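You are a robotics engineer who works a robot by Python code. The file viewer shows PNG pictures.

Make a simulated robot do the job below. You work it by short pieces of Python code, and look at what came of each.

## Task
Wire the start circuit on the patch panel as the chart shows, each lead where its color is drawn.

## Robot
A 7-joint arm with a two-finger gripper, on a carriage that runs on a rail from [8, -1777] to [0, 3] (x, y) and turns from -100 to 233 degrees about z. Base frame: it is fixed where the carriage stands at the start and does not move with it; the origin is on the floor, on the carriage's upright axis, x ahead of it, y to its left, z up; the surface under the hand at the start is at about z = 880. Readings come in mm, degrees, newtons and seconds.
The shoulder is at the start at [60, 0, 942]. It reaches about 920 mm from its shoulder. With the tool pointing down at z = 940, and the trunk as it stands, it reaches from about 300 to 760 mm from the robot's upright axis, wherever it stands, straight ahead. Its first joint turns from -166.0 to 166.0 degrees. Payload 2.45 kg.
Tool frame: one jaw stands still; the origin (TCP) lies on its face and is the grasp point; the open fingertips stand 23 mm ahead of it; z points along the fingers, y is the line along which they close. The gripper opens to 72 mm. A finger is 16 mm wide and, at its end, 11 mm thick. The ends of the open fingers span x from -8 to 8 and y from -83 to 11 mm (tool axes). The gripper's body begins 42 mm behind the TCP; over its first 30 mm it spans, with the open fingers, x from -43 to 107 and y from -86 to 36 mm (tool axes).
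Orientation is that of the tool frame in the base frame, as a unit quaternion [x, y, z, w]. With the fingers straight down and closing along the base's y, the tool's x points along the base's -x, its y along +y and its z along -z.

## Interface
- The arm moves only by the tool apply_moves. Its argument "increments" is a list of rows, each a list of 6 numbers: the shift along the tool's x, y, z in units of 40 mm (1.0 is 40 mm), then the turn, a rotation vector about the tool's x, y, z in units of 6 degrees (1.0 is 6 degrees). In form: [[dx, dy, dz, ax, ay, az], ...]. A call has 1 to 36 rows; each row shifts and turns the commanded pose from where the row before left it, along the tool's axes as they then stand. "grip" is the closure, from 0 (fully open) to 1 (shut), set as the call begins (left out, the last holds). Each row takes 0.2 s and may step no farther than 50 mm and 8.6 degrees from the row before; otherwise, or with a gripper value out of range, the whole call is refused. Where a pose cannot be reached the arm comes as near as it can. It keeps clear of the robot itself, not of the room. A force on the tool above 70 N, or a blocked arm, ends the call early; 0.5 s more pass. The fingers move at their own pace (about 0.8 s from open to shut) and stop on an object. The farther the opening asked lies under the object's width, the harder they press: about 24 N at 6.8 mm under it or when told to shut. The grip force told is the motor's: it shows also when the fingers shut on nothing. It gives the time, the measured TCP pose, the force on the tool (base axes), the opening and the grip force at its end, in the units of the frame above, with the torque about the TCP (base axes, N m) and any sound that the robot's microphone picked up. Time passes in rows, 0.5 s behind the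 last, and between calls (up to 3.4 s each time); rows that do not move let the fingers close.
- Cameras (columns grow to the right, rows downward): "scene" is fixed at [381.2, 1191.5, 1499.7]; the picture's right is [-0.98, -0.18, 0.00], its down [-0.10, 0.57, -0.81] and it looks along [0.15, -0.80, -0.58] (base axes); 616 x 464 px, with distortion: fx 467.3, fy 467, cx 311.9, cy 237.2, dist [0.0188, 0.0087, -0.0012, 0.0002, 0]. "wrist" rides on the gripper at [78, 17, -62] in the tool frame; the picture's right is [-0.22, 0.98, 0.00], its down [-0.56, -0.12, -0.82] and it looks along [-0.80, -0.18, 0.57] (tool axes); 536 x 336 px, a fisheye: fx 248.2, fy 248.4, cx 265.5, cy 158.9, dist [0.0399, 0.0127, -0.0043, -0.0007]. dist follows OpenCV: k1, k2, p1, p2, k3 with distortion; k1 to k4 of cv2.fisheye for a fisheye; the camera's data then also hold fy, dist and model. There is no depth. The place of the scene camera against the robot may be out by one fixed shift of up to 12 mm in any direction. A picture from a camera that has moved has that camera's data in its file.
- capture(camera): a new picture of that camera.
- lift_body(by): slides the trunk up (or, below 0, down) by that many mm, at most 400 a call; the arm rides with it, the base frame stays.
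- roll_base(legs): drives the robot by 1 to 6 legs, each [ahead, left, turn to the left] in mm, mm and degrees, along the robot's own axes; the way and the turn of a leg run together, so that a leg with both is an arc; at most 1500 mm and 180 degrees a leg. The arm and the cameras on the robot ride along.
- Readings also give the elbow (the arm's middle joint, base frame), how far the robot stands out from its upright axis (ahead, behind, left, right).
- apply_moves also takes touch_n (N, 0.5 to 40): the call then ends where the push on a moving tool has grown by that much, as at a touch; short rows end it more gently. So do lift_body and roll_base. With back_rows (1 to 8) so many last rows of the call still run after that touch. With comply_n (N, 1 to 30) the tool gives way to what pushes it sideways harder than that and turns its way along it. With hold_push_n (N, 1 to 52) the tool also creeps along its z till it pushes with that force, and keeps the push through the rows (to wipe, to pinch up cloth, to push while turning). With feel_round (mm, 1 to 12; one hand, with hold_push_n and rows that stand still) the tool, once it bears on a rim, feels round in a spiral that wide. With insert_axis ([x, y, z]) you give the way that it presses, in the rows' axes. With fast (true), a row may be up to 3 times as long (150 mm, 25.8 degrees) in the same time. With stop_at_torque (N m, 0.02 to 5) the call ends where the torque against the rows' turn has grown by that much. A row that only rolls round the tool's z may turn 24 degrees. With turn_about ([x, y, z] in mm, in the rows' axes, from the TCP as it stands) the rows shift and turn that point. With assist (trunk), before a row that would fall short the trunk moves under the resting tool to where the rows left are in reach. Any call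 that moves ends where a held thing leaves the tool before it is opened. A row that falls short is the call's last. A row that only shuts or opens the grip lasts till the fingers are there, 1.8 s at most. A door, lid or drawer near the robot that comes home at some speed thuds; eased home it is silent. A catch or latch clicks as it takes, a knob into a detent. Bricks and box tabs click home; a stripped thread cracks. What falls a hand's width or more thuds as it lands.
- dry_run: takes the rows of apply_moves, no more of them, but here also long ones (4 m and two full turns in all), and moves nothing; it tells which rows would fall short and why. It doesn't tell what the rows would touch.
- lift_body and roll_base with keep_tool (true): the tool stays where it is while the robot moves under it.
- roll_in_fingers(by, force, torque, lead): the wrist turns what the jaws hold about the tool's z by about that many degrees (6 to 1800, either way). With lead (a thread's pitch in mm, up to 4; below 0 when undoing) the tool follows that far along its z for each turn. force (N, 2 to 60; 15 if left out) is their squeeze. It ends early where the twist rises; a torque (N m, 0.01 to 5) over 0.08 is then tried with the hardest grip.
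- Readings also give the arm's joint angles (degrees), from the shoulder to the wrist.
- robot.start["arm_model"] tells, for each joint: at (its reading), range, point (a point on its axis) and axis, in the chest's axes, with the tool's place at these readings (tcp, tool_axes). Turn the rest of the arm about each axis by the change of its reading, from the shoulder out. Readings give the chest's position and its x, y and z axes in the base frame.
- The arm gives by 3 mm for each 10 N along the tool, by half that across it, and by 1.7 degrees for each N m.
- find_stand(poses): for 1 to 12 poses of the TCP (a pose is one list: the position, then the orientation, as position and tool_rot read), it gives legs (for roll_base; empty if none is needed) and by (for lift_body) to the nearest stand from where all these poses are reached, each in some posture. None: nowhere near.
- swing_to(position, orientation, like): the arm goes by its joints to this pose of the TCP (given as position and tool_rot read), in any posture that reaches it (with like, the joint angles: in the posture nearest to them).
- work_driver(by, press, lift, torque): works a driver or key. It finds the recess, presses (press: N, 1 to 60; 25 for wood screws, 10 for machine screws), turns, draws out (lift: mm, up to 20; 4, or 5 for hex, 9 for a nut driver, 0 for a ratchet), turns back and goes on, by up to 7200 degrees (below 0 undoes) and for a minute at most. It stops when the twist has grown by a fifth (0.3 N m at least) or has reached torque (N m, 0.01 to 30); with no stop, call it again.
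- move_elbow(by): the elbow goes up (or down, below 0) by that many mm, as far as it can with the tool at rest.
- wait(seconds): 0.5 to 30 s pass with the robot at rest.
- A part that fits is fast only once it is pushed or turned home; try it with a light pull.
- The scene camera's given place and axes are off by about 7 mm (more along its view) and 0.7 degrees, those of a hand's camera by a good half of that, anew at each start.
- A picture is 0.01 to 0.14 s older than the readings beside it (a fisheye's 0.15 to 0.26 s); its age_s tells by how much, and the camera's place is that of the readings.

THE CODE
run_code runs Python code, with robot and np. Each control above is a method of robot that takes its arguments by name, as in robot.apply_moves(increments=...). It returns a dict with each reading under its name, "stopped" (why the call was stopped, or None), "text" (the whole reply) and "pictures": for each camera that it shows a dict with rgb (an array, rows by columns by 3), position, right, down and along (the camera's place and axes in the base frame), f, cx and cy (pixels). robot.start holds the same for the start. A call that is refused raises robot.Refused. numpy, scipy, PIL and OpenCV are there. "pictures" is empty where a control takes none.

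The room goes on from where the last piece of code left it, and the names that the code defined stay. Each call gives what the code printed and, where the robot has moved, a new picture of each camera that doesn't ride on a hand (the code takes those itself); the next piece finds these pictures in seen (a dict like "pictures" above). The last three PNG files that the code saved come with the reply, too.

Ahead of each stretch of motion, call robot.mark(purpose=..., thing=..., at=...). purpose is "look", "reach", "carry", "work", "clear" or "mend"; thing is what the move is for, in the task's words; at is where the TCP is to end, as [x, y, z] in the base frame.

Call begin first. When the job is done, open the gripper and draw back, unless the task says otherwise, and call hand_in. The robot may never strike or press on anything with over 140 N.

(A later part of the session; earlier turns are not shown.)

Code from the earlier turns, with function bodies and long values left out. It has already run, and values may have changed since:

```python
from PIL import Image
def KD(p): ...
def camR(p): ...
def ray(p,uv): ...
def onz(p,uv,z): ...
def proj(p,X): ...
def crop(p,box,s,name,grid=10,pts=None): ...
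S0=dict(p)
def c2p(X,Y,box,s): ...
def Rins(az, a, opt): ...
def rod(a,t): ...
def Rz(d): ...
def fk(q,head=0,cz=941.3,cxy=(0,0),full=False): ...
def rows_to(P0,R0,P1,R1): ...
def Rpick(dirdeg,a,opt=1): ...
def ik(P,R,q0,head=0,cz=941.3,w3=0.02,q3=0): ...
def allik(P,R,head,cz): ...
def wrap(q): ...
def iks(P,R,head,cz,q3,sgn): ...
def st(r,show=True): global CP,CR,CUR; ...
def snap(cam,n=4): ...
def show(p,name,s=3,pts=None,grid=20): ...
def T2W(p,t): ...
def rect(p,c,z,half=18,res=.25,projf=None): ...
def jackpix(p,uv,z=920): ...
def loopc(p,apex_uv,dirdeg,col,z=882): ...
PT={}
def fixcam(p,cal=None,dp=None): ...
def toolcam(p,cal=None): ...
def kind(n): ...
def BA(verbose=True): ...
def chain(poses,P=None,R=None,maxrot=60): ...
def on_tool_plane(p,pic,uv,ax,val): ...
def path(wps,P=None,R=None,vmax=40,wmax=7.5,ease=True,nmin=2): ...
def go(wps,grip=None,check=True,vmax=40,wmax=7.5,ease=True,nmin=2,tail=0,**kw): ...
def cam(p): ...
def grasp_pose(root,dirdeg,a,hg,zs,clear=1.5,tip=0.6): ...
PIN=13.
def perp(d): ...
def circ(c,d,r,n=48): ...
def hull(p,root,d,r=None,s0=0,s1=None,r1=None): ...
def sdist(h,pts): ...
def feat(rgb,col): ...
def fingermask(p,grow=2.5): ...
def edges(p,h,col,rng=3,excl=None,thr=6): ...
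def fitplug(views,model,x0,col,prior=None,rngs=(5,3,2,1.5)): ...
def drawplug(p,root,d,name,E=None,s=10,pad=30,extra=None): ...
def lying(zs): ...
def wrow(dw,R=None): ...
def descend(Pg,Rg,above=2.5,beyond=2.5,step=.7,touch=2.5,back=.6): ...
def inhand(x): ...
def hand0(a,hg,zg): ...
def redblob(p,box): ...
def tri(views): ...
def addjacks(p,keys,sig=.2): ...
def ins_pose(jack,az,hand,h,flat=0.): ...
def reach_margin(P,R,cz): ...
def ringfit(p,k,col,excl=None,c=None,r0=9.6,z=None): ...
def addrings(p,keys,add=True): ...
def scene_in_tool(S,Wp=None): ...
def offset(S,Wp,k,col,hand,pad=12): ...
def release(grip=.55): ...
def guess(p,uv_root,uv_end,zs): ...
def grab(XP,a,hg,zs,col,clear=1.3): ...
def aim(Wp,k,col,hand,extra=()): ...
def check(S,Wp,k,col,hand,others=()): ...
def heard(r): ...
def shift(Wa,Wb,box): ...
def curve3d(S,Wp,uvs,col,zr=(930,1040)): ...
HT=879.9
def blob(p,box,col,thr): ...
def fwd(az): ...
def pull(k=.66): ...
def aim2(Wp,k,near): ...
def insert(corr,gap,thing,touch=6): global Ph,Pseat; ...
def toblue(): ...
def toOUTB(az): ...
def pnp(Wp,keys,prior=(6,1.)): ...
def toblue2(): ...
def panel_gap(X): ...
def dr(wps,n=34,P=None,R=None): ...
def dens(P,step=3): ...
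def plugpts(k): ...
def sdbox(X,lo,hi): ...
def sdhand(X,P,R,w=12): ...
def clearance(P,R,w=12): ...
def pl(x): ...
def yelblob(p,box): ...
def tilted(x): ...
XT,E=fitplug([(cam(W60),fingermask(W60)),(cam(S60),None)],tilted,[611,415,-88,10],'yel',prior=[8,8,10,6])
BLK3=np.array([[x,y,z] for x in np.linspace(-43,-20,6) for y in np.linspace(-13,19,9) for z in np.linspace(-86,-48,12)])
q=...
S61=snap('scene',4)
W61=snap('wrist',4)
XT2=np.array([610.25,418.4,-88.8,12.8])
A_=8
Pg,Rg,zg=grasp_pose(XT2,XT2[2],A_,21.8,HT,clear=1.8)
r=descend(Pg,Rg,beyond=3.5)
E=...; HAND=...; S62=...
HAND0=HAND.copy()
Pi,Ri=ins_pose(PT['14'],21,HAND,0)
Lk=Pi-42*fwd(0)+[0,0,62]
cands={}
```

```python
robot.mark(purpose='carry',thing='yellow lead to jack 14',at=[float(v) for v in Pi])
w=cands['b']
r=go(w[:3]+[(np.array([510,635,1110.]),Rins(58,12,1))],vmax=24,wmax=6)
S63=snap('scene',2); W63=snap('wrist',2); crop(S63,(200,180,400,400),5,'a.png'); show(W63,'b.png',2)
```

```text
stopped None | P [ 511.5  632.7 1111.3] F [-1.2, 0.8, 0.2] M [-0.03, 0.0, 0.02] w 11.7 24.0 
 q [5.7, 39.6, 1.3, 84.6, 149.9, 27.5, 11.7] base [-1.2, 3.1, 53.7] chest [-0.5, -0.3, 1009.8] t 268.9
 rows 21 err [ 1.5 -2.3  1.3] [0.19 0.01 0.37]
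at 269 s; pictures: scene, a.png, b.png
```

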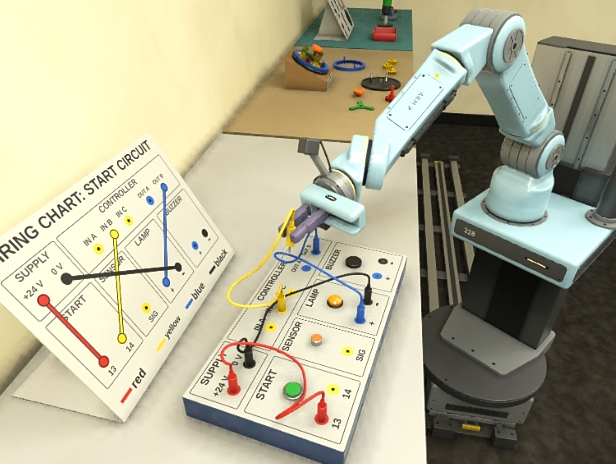

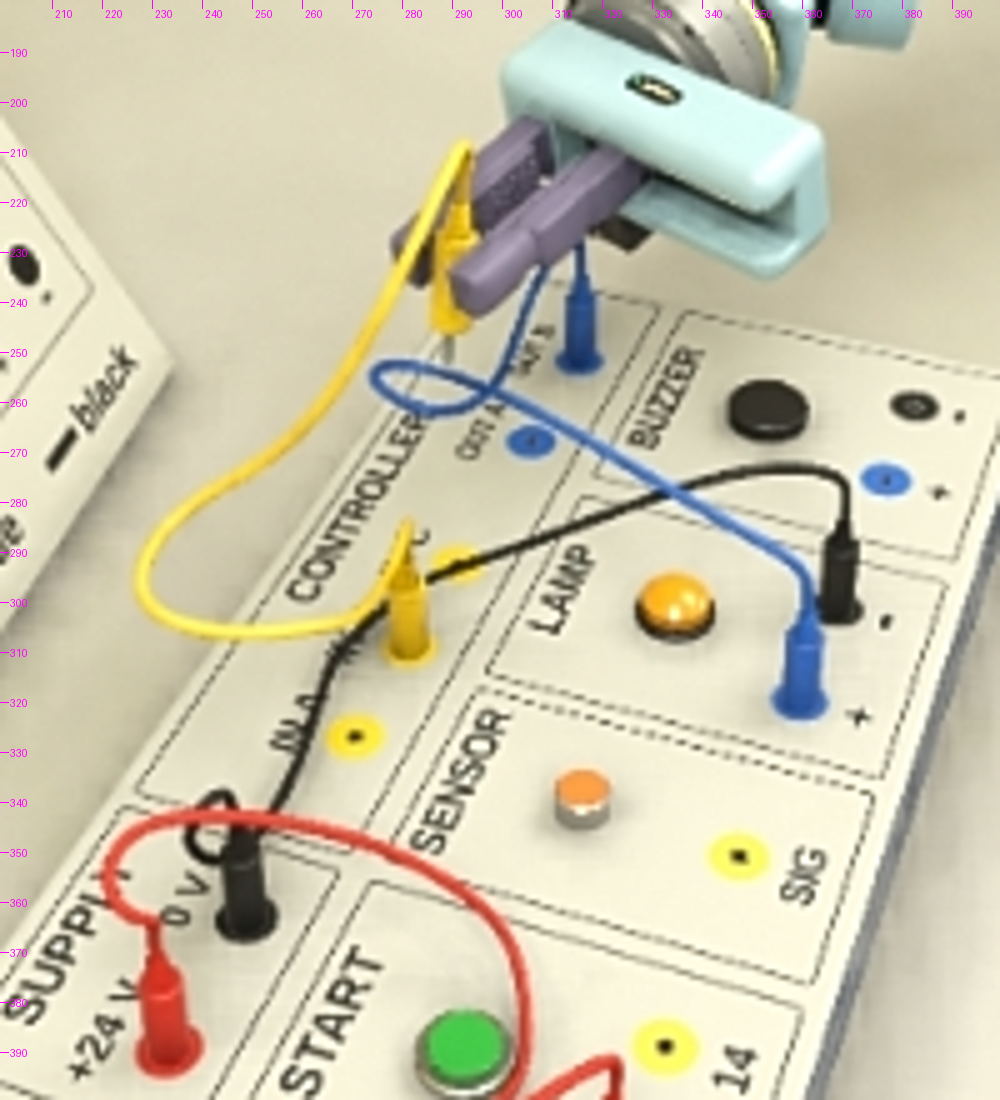

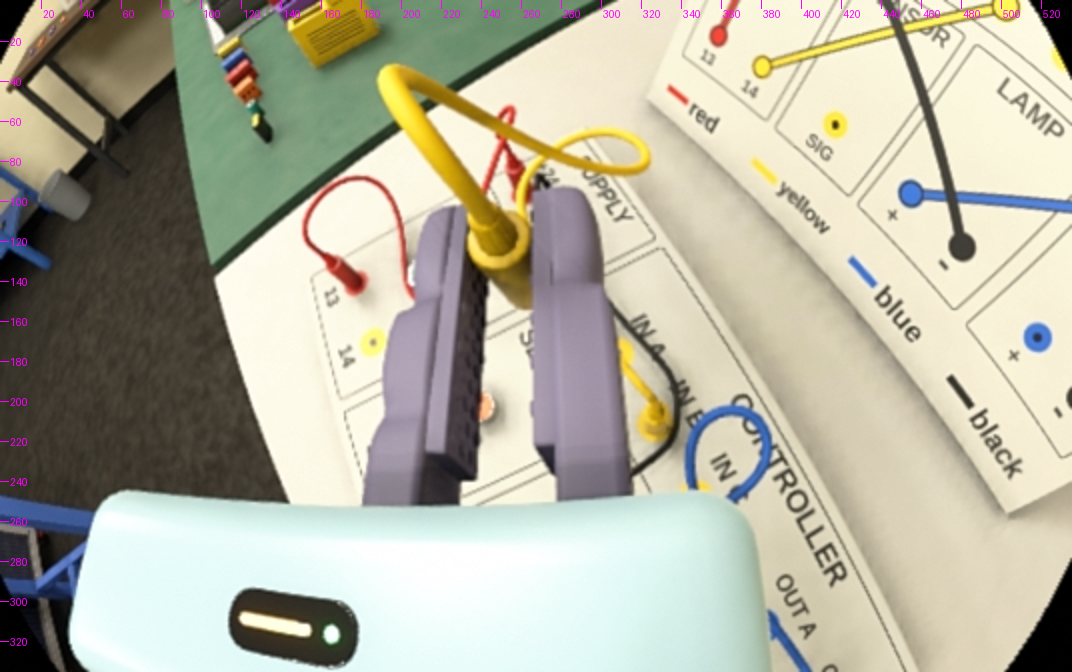

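```python
def dr2(wps,**k):
    rows,poses=path(wps,**k); return len(rows),robot.dry_run(increments=rows)['text'][:200]
for m in ([(np.array([465,685,1108.]),Rins(45,9,1)),(np.array([392,745,1075.]),Rins(28,17,1))],
          [(np.array([465,685,1105.]),Rins(47,20,1)),(np.array([392,745,1075.]),Rins(28,20,1))],
          [(np.array([465,685,1105.]),Rins(50,27,1)),(np.array([392,745,1075.]),Rins(30,22,1))],
          [(np.array([465,685,1105.]),Rins(52,33,1)),(np.array([392,745,1075.]),Rins(32,26,1))]):
    print(dr2(m+[(Lk,Rins(22,HAND[2],1)),(Pi+[0,0,20],Ri),(Pi-[0,0,14],Ri)],vmax=24,wmax=5))
    for sgn in (1,-1):
        print('  ',[None if (q:=iks(P,R,53.7,1011,0,sgn)[0]) is None else q.round().tolist() for P,R in m])
```

```text
(15, 'every row is in reach')
   [[-6.0, 42.0, 0.0, 81.0, -157.0, 33.0, -34.0], [-18.0, 51.0, 0.0, 65.0, -106.0, 48.0, -82.0]]
   [[-6.0, 42.0, 0.0, 81.0, 40.0, -33.0, 162.0], [-18.0, 51.0, 0.0, 65.0, 99.0, -48.0, 123.0]]
(15, 'every row is in reach')
   [[-5.0, 41.0, 0.0, 77.0, -131.0, 16.0, -52.0], [-18.0, 51.0, 0.0, 64.0, -100.0, 47.0, -88.0]]
   [[-5.0, 41.0, 0.0, 77.0, 57.0, -16.0, 136.0], [-18.0, 51.0, 0.0, 64.0, 105.0, -47.0, 117.0]]
(16, 'every row is in reach')
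   [[-4.0, 41.0, 0.0, 74.0, -74.0, 8.0, -107.0], [-17.0, 50.0, 0.0, 64.0, -96.0, 44.0, -90.0]]
   [[-4.0, 41.0, 0.0, 74.0, 110.0, -8.0, 78.0], [-17.0, 50.0, 0.0, 64.0, 106.0, -44.0, 113.0]]
(18, 'every row is in reach')
   [[-3.0, 42.0, 0.0, 69.0, -23.0, 14.0, -161.0], [-17.0, 50.0, 0.0, 63.0, -87.0, 41.0, -97.0]]
   [[-3.0, 42.0, 0.0, 69.0, 164.0, -14.0, 26.0], [-17.0, 50.0, 0.0, 63.0, 114.0, -41.0, 104.0]]
at 269 s; pictures: scene
```

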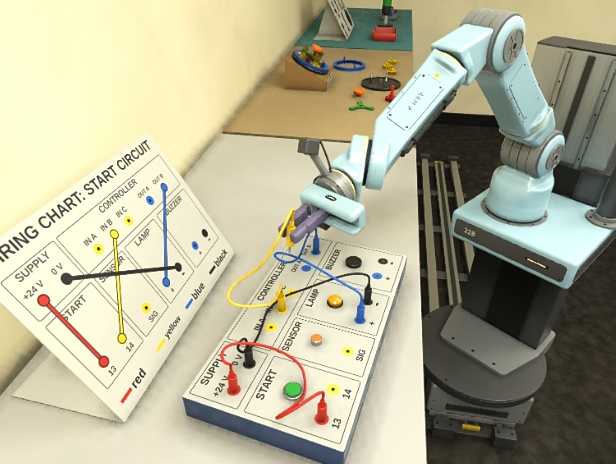

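```python
r=go([(np.array([465,685,1103.]),Rins(51,28,1)),(np.array([394,745,1070.]),Rins(31,23,1)),(Lk,Rins(22,HAND[2],1))],vmax=24,wmax=5)
S64=snap('scene',4); W64=snap('wrist',4); show(W64,'b.png',3)
q,Pt,Rt=pnp(W64,['14','SIG','INA'])
x,E=fitplug([(toolcam(W64),fingermask(W64,1.5))],inhand,HAND0,'yel',prior=[.7,.7,1.5,.3])
ims=[drawplug(toolcam(W64),*inhand(HAND0),None,E[0],pad=12).resize((800,800)),drawplug(cam(S64),Pt+Rt@inhand(HAND0)[0],Rt@inhand(HAND0)[1],None,None,pad=8).resize((800,800))]
im=Image.new('RGB',(1600,800)); [im.paste(a,(800*i,0)) for i,a in enumerate(ims)]; im.save('a.png')
```

```text
stopped None | P [ 375.3  761.5 1019.6] F [-0.5, -0.7, -0.2] M [0.0, 0.0, 0.0] w 11.7 24.6 
 q [-37.2, 64.0, -40.3, 57.2, 143.3, -36.7, 105.3] base [-1.2, 3.1, 53.7] chest [-0.6, -0.2, 1010.2] t 271.9
 rows 12 err [-0.15 -0.98  0.73] [ 0.02 -0.14 -0.31]
14 [ 1.39 -0.49] 9.3 26 | SIG [ 1.32 -0.75] 9.42 77 | INA [ 2.11 -1.14] 9.15 50 | 
true-read [-1.8   0.04 -0.13] [0.07 0.08 0.13] sd [0.55 1.01 0.81 0.54 0.36 0.12] res 0.010118836151747246
fit [-20.35  21.52  19.71  -6.22] r 6.07 sd [0.6  0.5  0.55 0.19 0.08] n [34] rms px 0.07
at 272 s; pictures: scene, b.png, a.png
```

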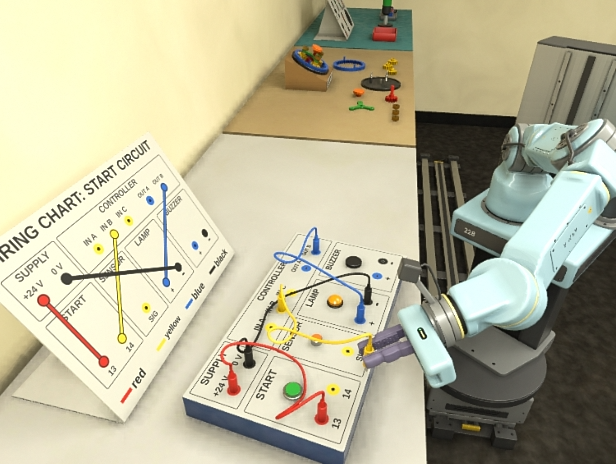

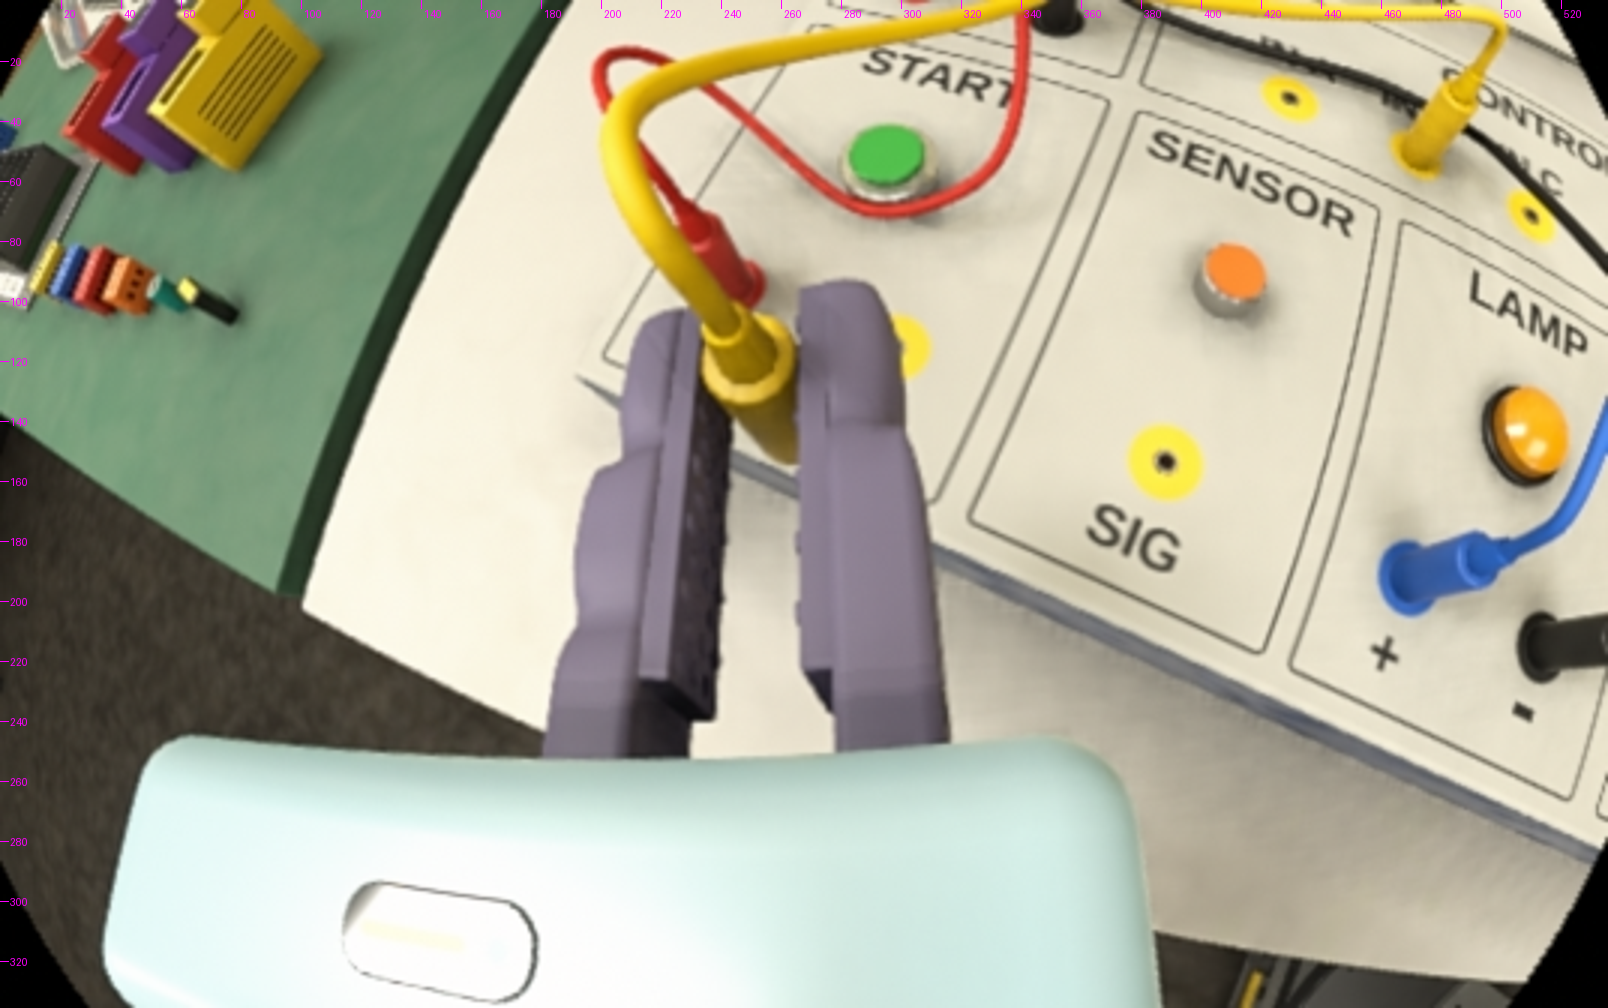

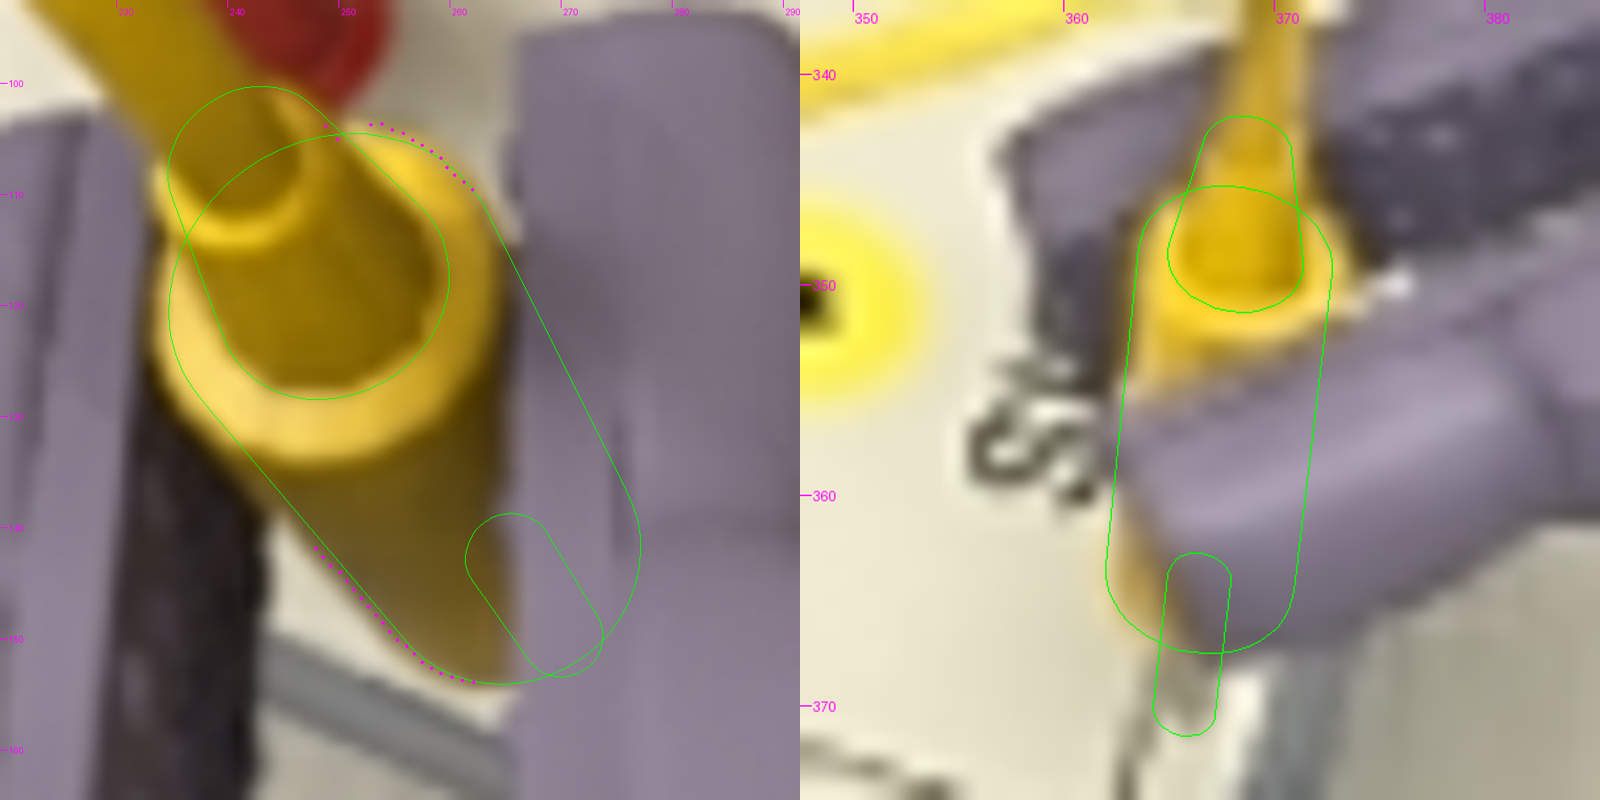

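```python
HAND=x.copy(); Pi,Ri=ins_pose(PT['14'],21,HAND,0); Pi=Pi+[1.4,-.3,0]
r=go([(Pi+[-8,0,36],Ri),(Pi+[0,0,18],Ri)],vmax=12,wmax=3,tail=1); print(CUR['elbow'] if 'elbow' in CUR else [k for k in CUR])
S65=snap('scene',4); W65=snap('wrist',4)
q,Pt,Rt=pnp(W65,['14','SIG','INA','INC'])
root,d=inhand(HAND); tip=Pt+Rt@(root+PIN*d); print('tip-jack pnp',tip-PT['14'],Rt@d)
off=check(S65,W65,'14','yel',HAND,others=['SIG']); show(W65,'a.png',2)
```

```text
stopped None | P [417.4 764.6 972.5] F [0.5, -0.2, 0.5] M [-0.03, 0.03, 0.03] w 11.7 23.9 
 q [-31.3, 69.5, -37.1, 51.4, 139.7, -35.9, 107.9] base [-1.2, 3.1, 53.7] chest [-0.6, -0.1, 1010.3] t 273.7
 rows 8 err [-1.49  2.68 -1.75] [-0.03 -0.01  0.25]
[91.9, 433.7, 1124.6]
14 [-0.28 -0.55] 9.31 9 | SIG [0.46 0.56] 9.28 108 | INA [-1.18  0.9 ] 9.11 65 | INC [0. 0.] 9.3 0 | 
true-read [-1.06  0.14  1.84] [-0.12 -0.05  0.1 ] sd [0.64 1.01 2.8  0.97 0.89 0.26] res 0.002794737761078636
tip-jack pnp [-1.17  2.48  5.07] [ 0. -0. -1.]
14 [-0.32 -0.58  0.  ] 9.32 11
SIG [0.45 0.56 0.  ] 9.27 108
tip-jack [-0.84  2.12  3.72] axis [-0. -0. -1.]
at 274 s; pictures: scene, b.png, a.png
```

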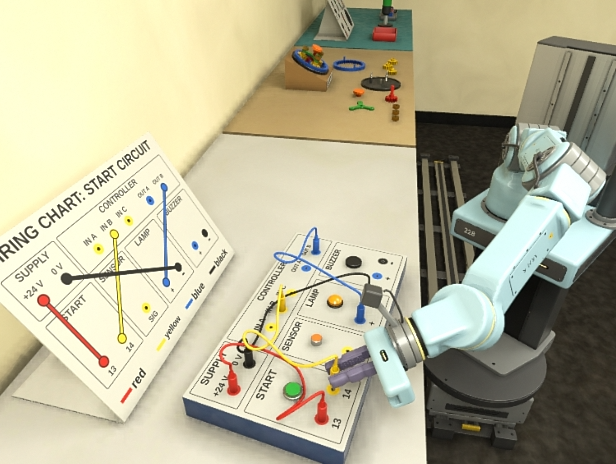

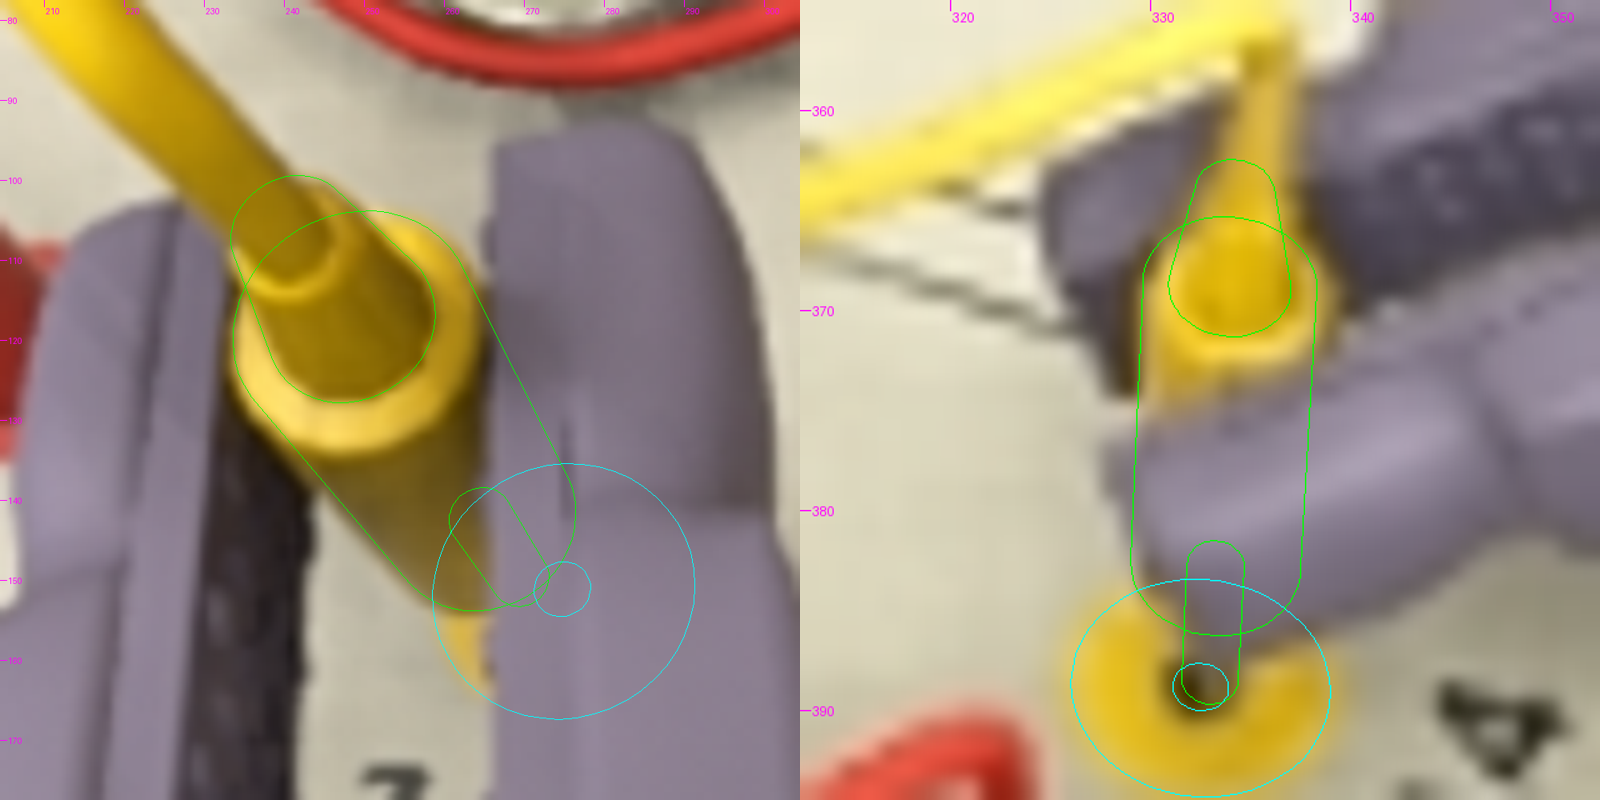

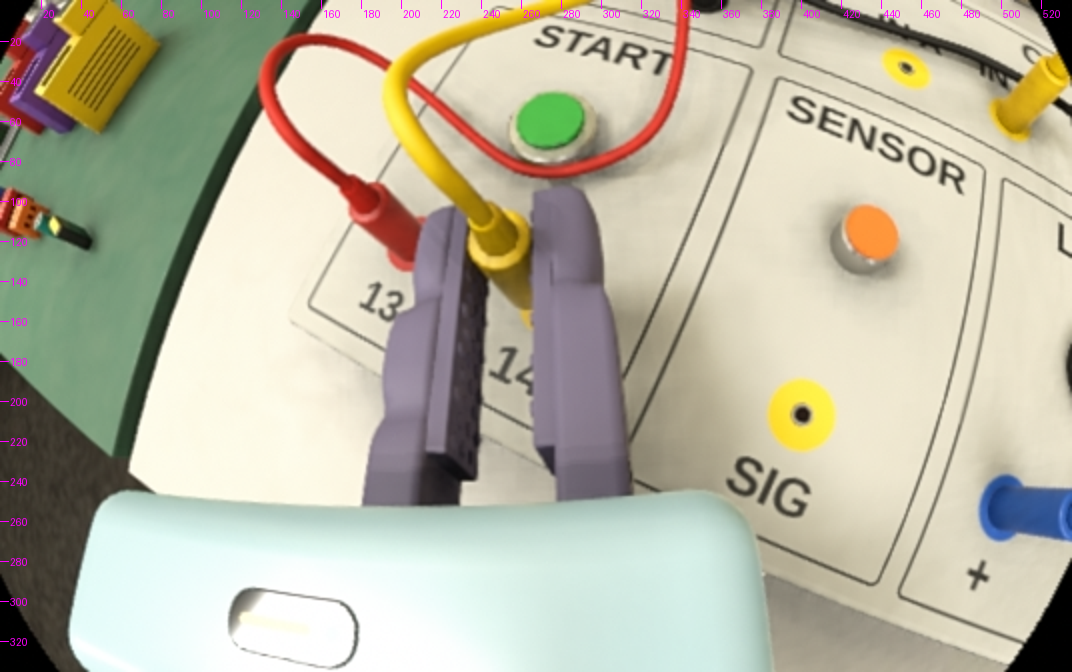

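```python
r=st(robot.apply_moves(increments=[wrow([.57,-1.3,-.4])]*2))
S66=snap('scene',4); W66=snap('wrist',4)
q,Pt,Rt=pnp(W66,['14','SIG','INA'])
root,d=inhand(HAND); tip=Pt+Rt@(root+PIN*d); print('tip-jack pnp',tip-PT['14'],Rt@d)
off=check(S66,W66,'14','yel',HAND,others=['SIG'])
```

```text
stopped None | P [418.7 760.7 973.8] F [0.1, 0.5, 0.1] M [0.0, -0.01, -0.01] w 11.7 24.0 
 q [-31.6, 69.2, -37.7, 52.6, 139.1, -34.9, 108.4] base [-1.2, 3.1, 53.7] chest [-0.7, -0.2, 1010.3] t 274.5
14 [ 1.83 -0.93] 9.38 18 | SIG [ 1.37 -2.09] 9.46 109 | INA [ 2.53 -2.53] 9.31 66 | 
true-read [-1.55  1.72 -2.05] [-0.19 -0.21  0.13] sd [0.37 0.71 0.47 0.74 0.41 0.11] res 0.01526913410506836
tip-jack pnp [-0.22  0.1   2.51] [ 0.01 -0.   -1.  ]
14 [ 1.7  -1.08  0.  ] 9.41 19
SIG [ 1.37 -2.08  0.  ] 9.46 109
tip-jack [-0.33  0.52  4.67] axis [ 0. -0. -1.]
at 274 s; pictures: scene, b.png
```

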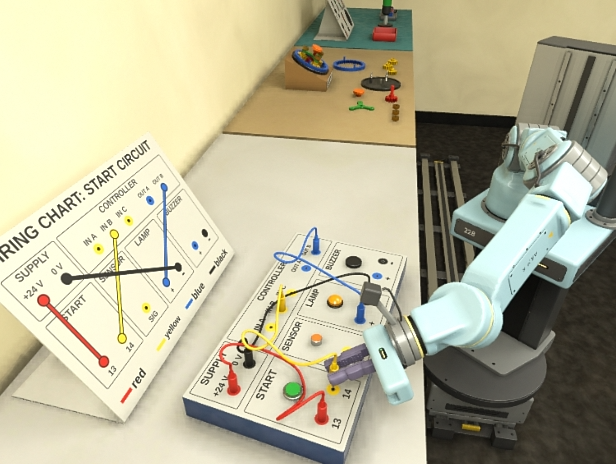

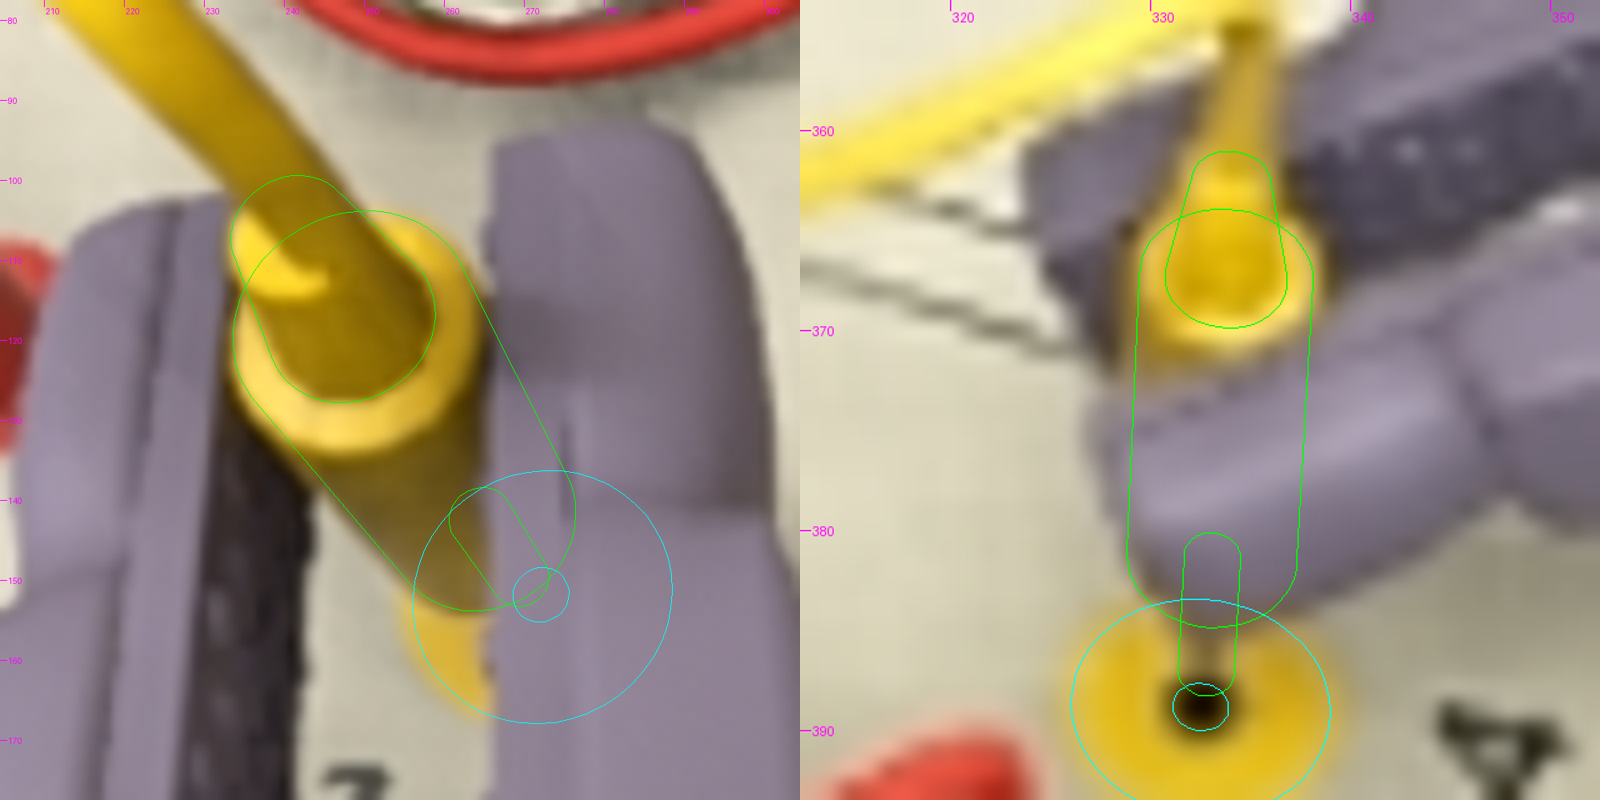

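```python
ok=insert([0.3,-0.1],3.3,'yellow lead into jack 14')
print(ok)
if ok: Wb=pull(.55)
```

```text
stopped None | P [419.1 762.4 962.4] F [0.6, 3.0, 2.4] M [0.17, -0.05, 0.05] w 11.7 23.7 
 q [-31.9, 70.2, -38.5, 52.8, 138.5, -34.1, 110.0] base [-1.2, 3.1, 53.7] chest [-0.7, -0.1, 1010.3] t 277.0
depth 8.1 []
stopped None | P [418.1 760.9 955.5] F [1.4, 3.5, 19.8] M [0.28, -0.2, 0.02] w 11.7 23.9 
 q [-32.4, 71.3, -39.9, 53.0, 137.7, -33.4, 112.2] base [-1.2, 3.1, 53.7] chest [0.0, -0.6, 1009.5] t 279.2
depth 15.0 ['heard: snap']
True
stopped None | P [419.6 763.2 955.5] F [0.3, 2.1, -2.9] M [0.04, 0.0, 0.04] w 11.7 24.0 
 q [-31.6, 70.6, -37.8, 52.4, 138.5, -34.8, 110.1] base [-1.2, 3.1, 53.7] chest [-0.1, -0.4, 1011.1] t 281.3
rise 0.0 k 0.5645374449339208 []
at 281 s; pictures: scene, a.png
```

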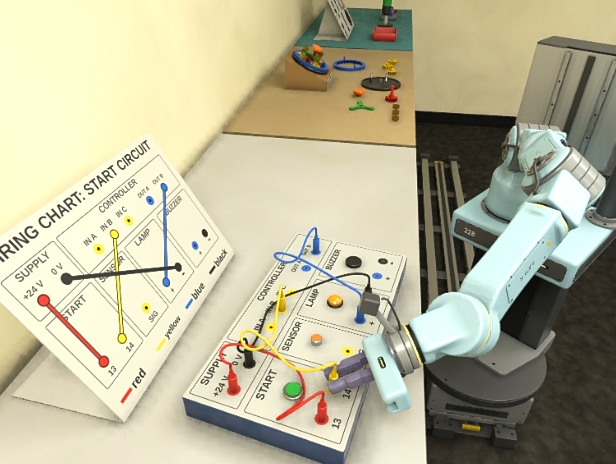

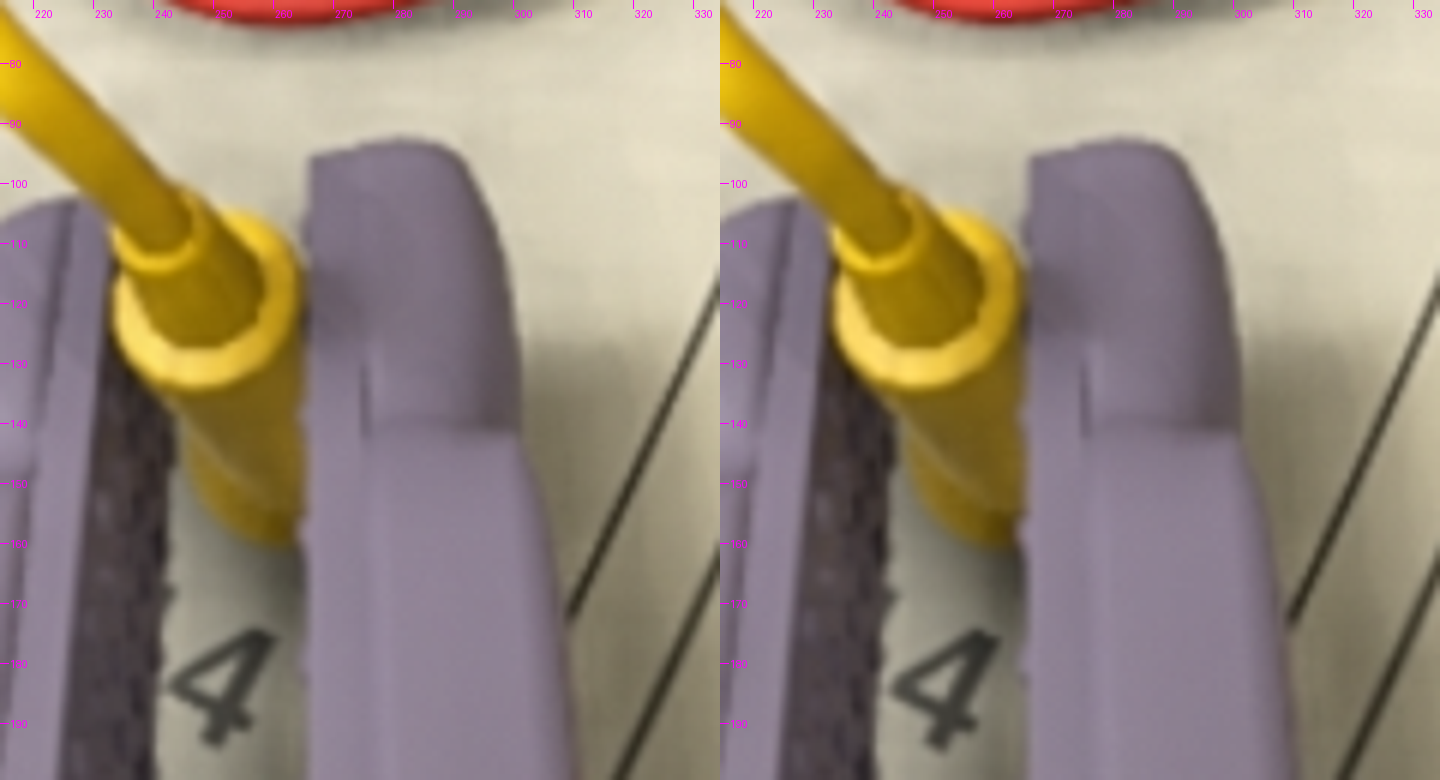

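```python
r=release(.66)
Pend=np.array([300,660,1130.])
robot.mark(purpose='clear',thing='yellow lead',at=[float(v) for v in Pend])
rows,poses=path([(CP-CR[:,2]*45+[0,0,10],CR),(np.array([345,725,1040.]),Rins(22,21,1)),(Pend,Rins(22,24,1))],vmax=28,wmax=5)
print(len(rows),[ (P.round().tolist(),clearance(P,R,72 if i>=4 else 24)) for i,(P,R) in enumerate(poses)])
t=robot.dry_run(increments=rows)['text']; print(t)
if 'every row is in reach' in t:
    r=st(robot.apply_moves(increments=rows[:4]))
    if not r['stopped']: r=st(robot.apply_moves(increments=rows[4:],grip=0.))
S67=snap('scene',4); W67=snap('wrist',4); show(W67,'a.png',3); crop(S67,(0,125,420,464),4,'b.png')
```

```text
10 [([410.0, 756.0, 962.0], {'red': ('fing', 29), '13': ('fing', 22)}), ([389.0, 748.0, 976.0], {}), ([371.0, 740.0, 995.0], {}), ([357.0, 733.0, 1018.0], {}), ([345.0, 725.0, 1041.0], {}), ([333.0, 713.0, 1062.0], {}), ([322.0, 700.0, 1083.0], {}), ([312.0, 684.0, 1103.0], {}), ([303.0, 667.0, 1123.0], {}), ([300.0, 660.0, 1130.0], {})]
every row is in reach
stopped None | P [ 354.6  732.5 1016.8] F [-0.7, 0.4, -0.2] M [0.0, 0.02, -0.01] w 24.7 0.1 
 q [-41.7, 59.6, -41.5, 69.0, 134.7, -33.0, 113.5] base [-1.2, 3.1, 53.7] chest [-0.3, -0.7, 1011.2] t 284.5
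stopped None | P [ 299.9  659.7 1130.5] F [0.6, 0.2, -0.3] M [0.02, 0.01, 0.01] w 72.0 0.0 
 q [-49.7, 39.4, -40.6, 84.9, 133.7, -37.8, 107.8] base [-1.2, 3.1, 53.7] chest [-0.1, -0.7, 1011.2] t 286.1
at 286 s; pictures: scene, a.png, b.png
```

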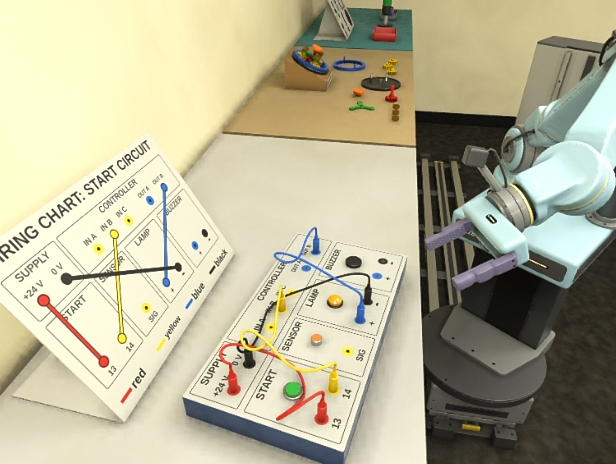

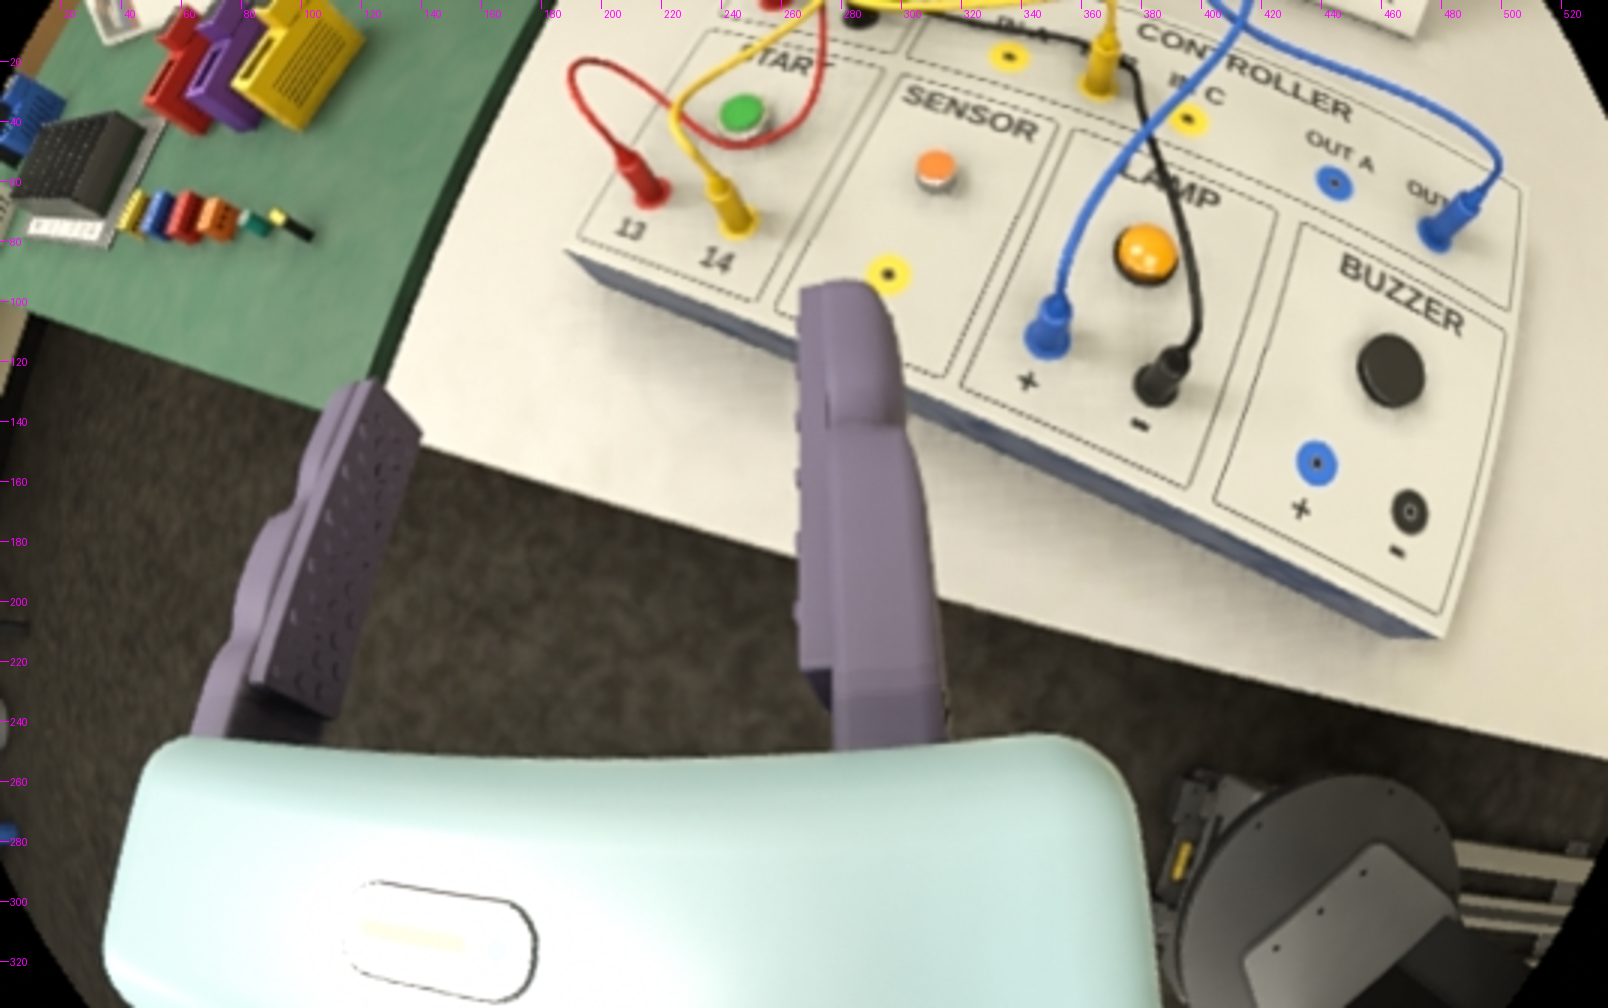

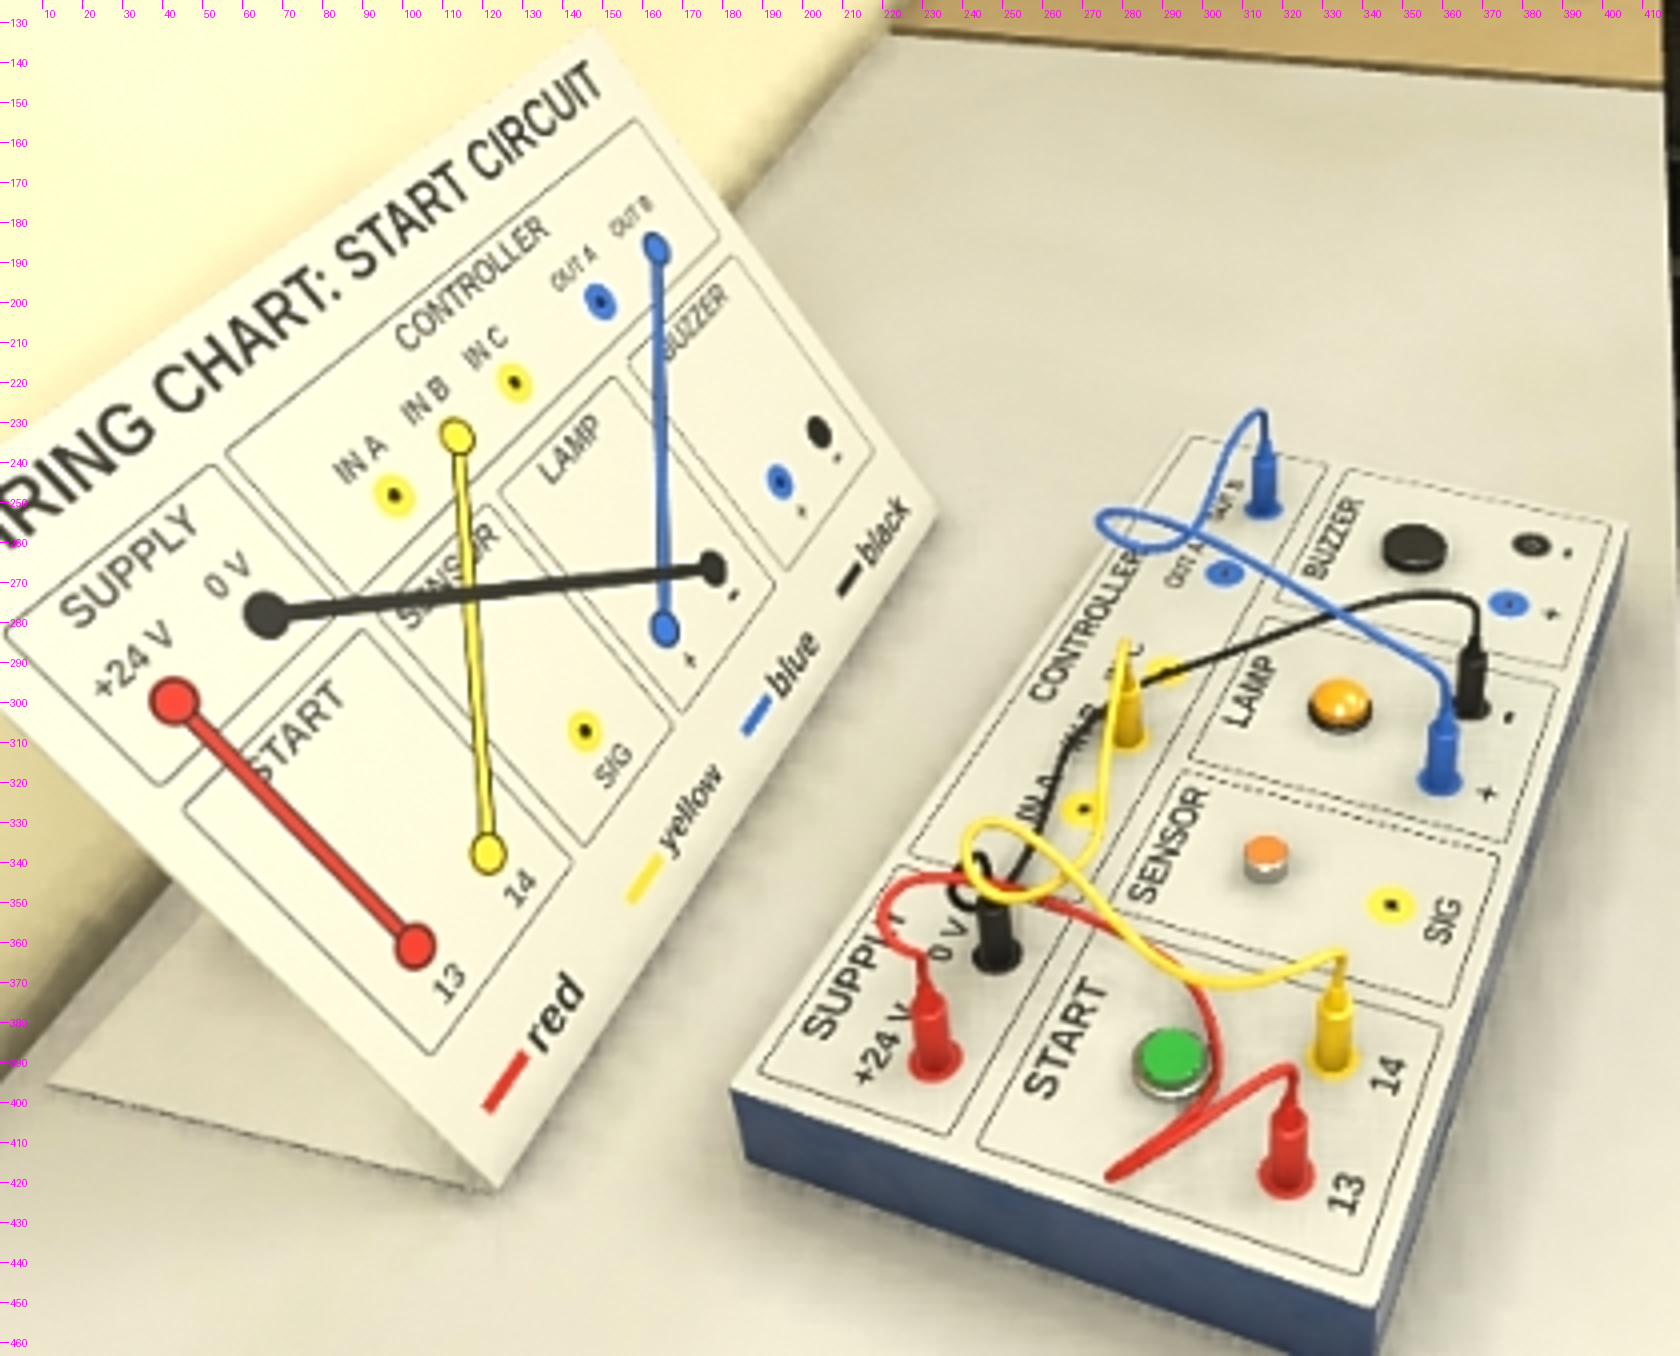

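```python
S68=snap('scene',6)
im=Image.new('RGB',(1600,1000))
for i,k in enumerate(['24V','13','0V','L-','OUTB','L+','INB','14']):
    a=drawplug(cam(S68),PT[k],np.array([0,0,-1.]),None,None,pad=7); im.paste(a.resize((400,500)),(400*(i%4),500*(i//4)))
im.save('a.png')
print('panel',shift(S0,S68,(340,235,410,285)),shift(S0,S68,(185,400,345,460)),'chart',shift(S0,S68,(20,170,210,380)))
```

```text
panel [ 0.09 -0.01] [0.1  0.12] chart [0.02 0.01]
at 286 s; pictures: a.png
```

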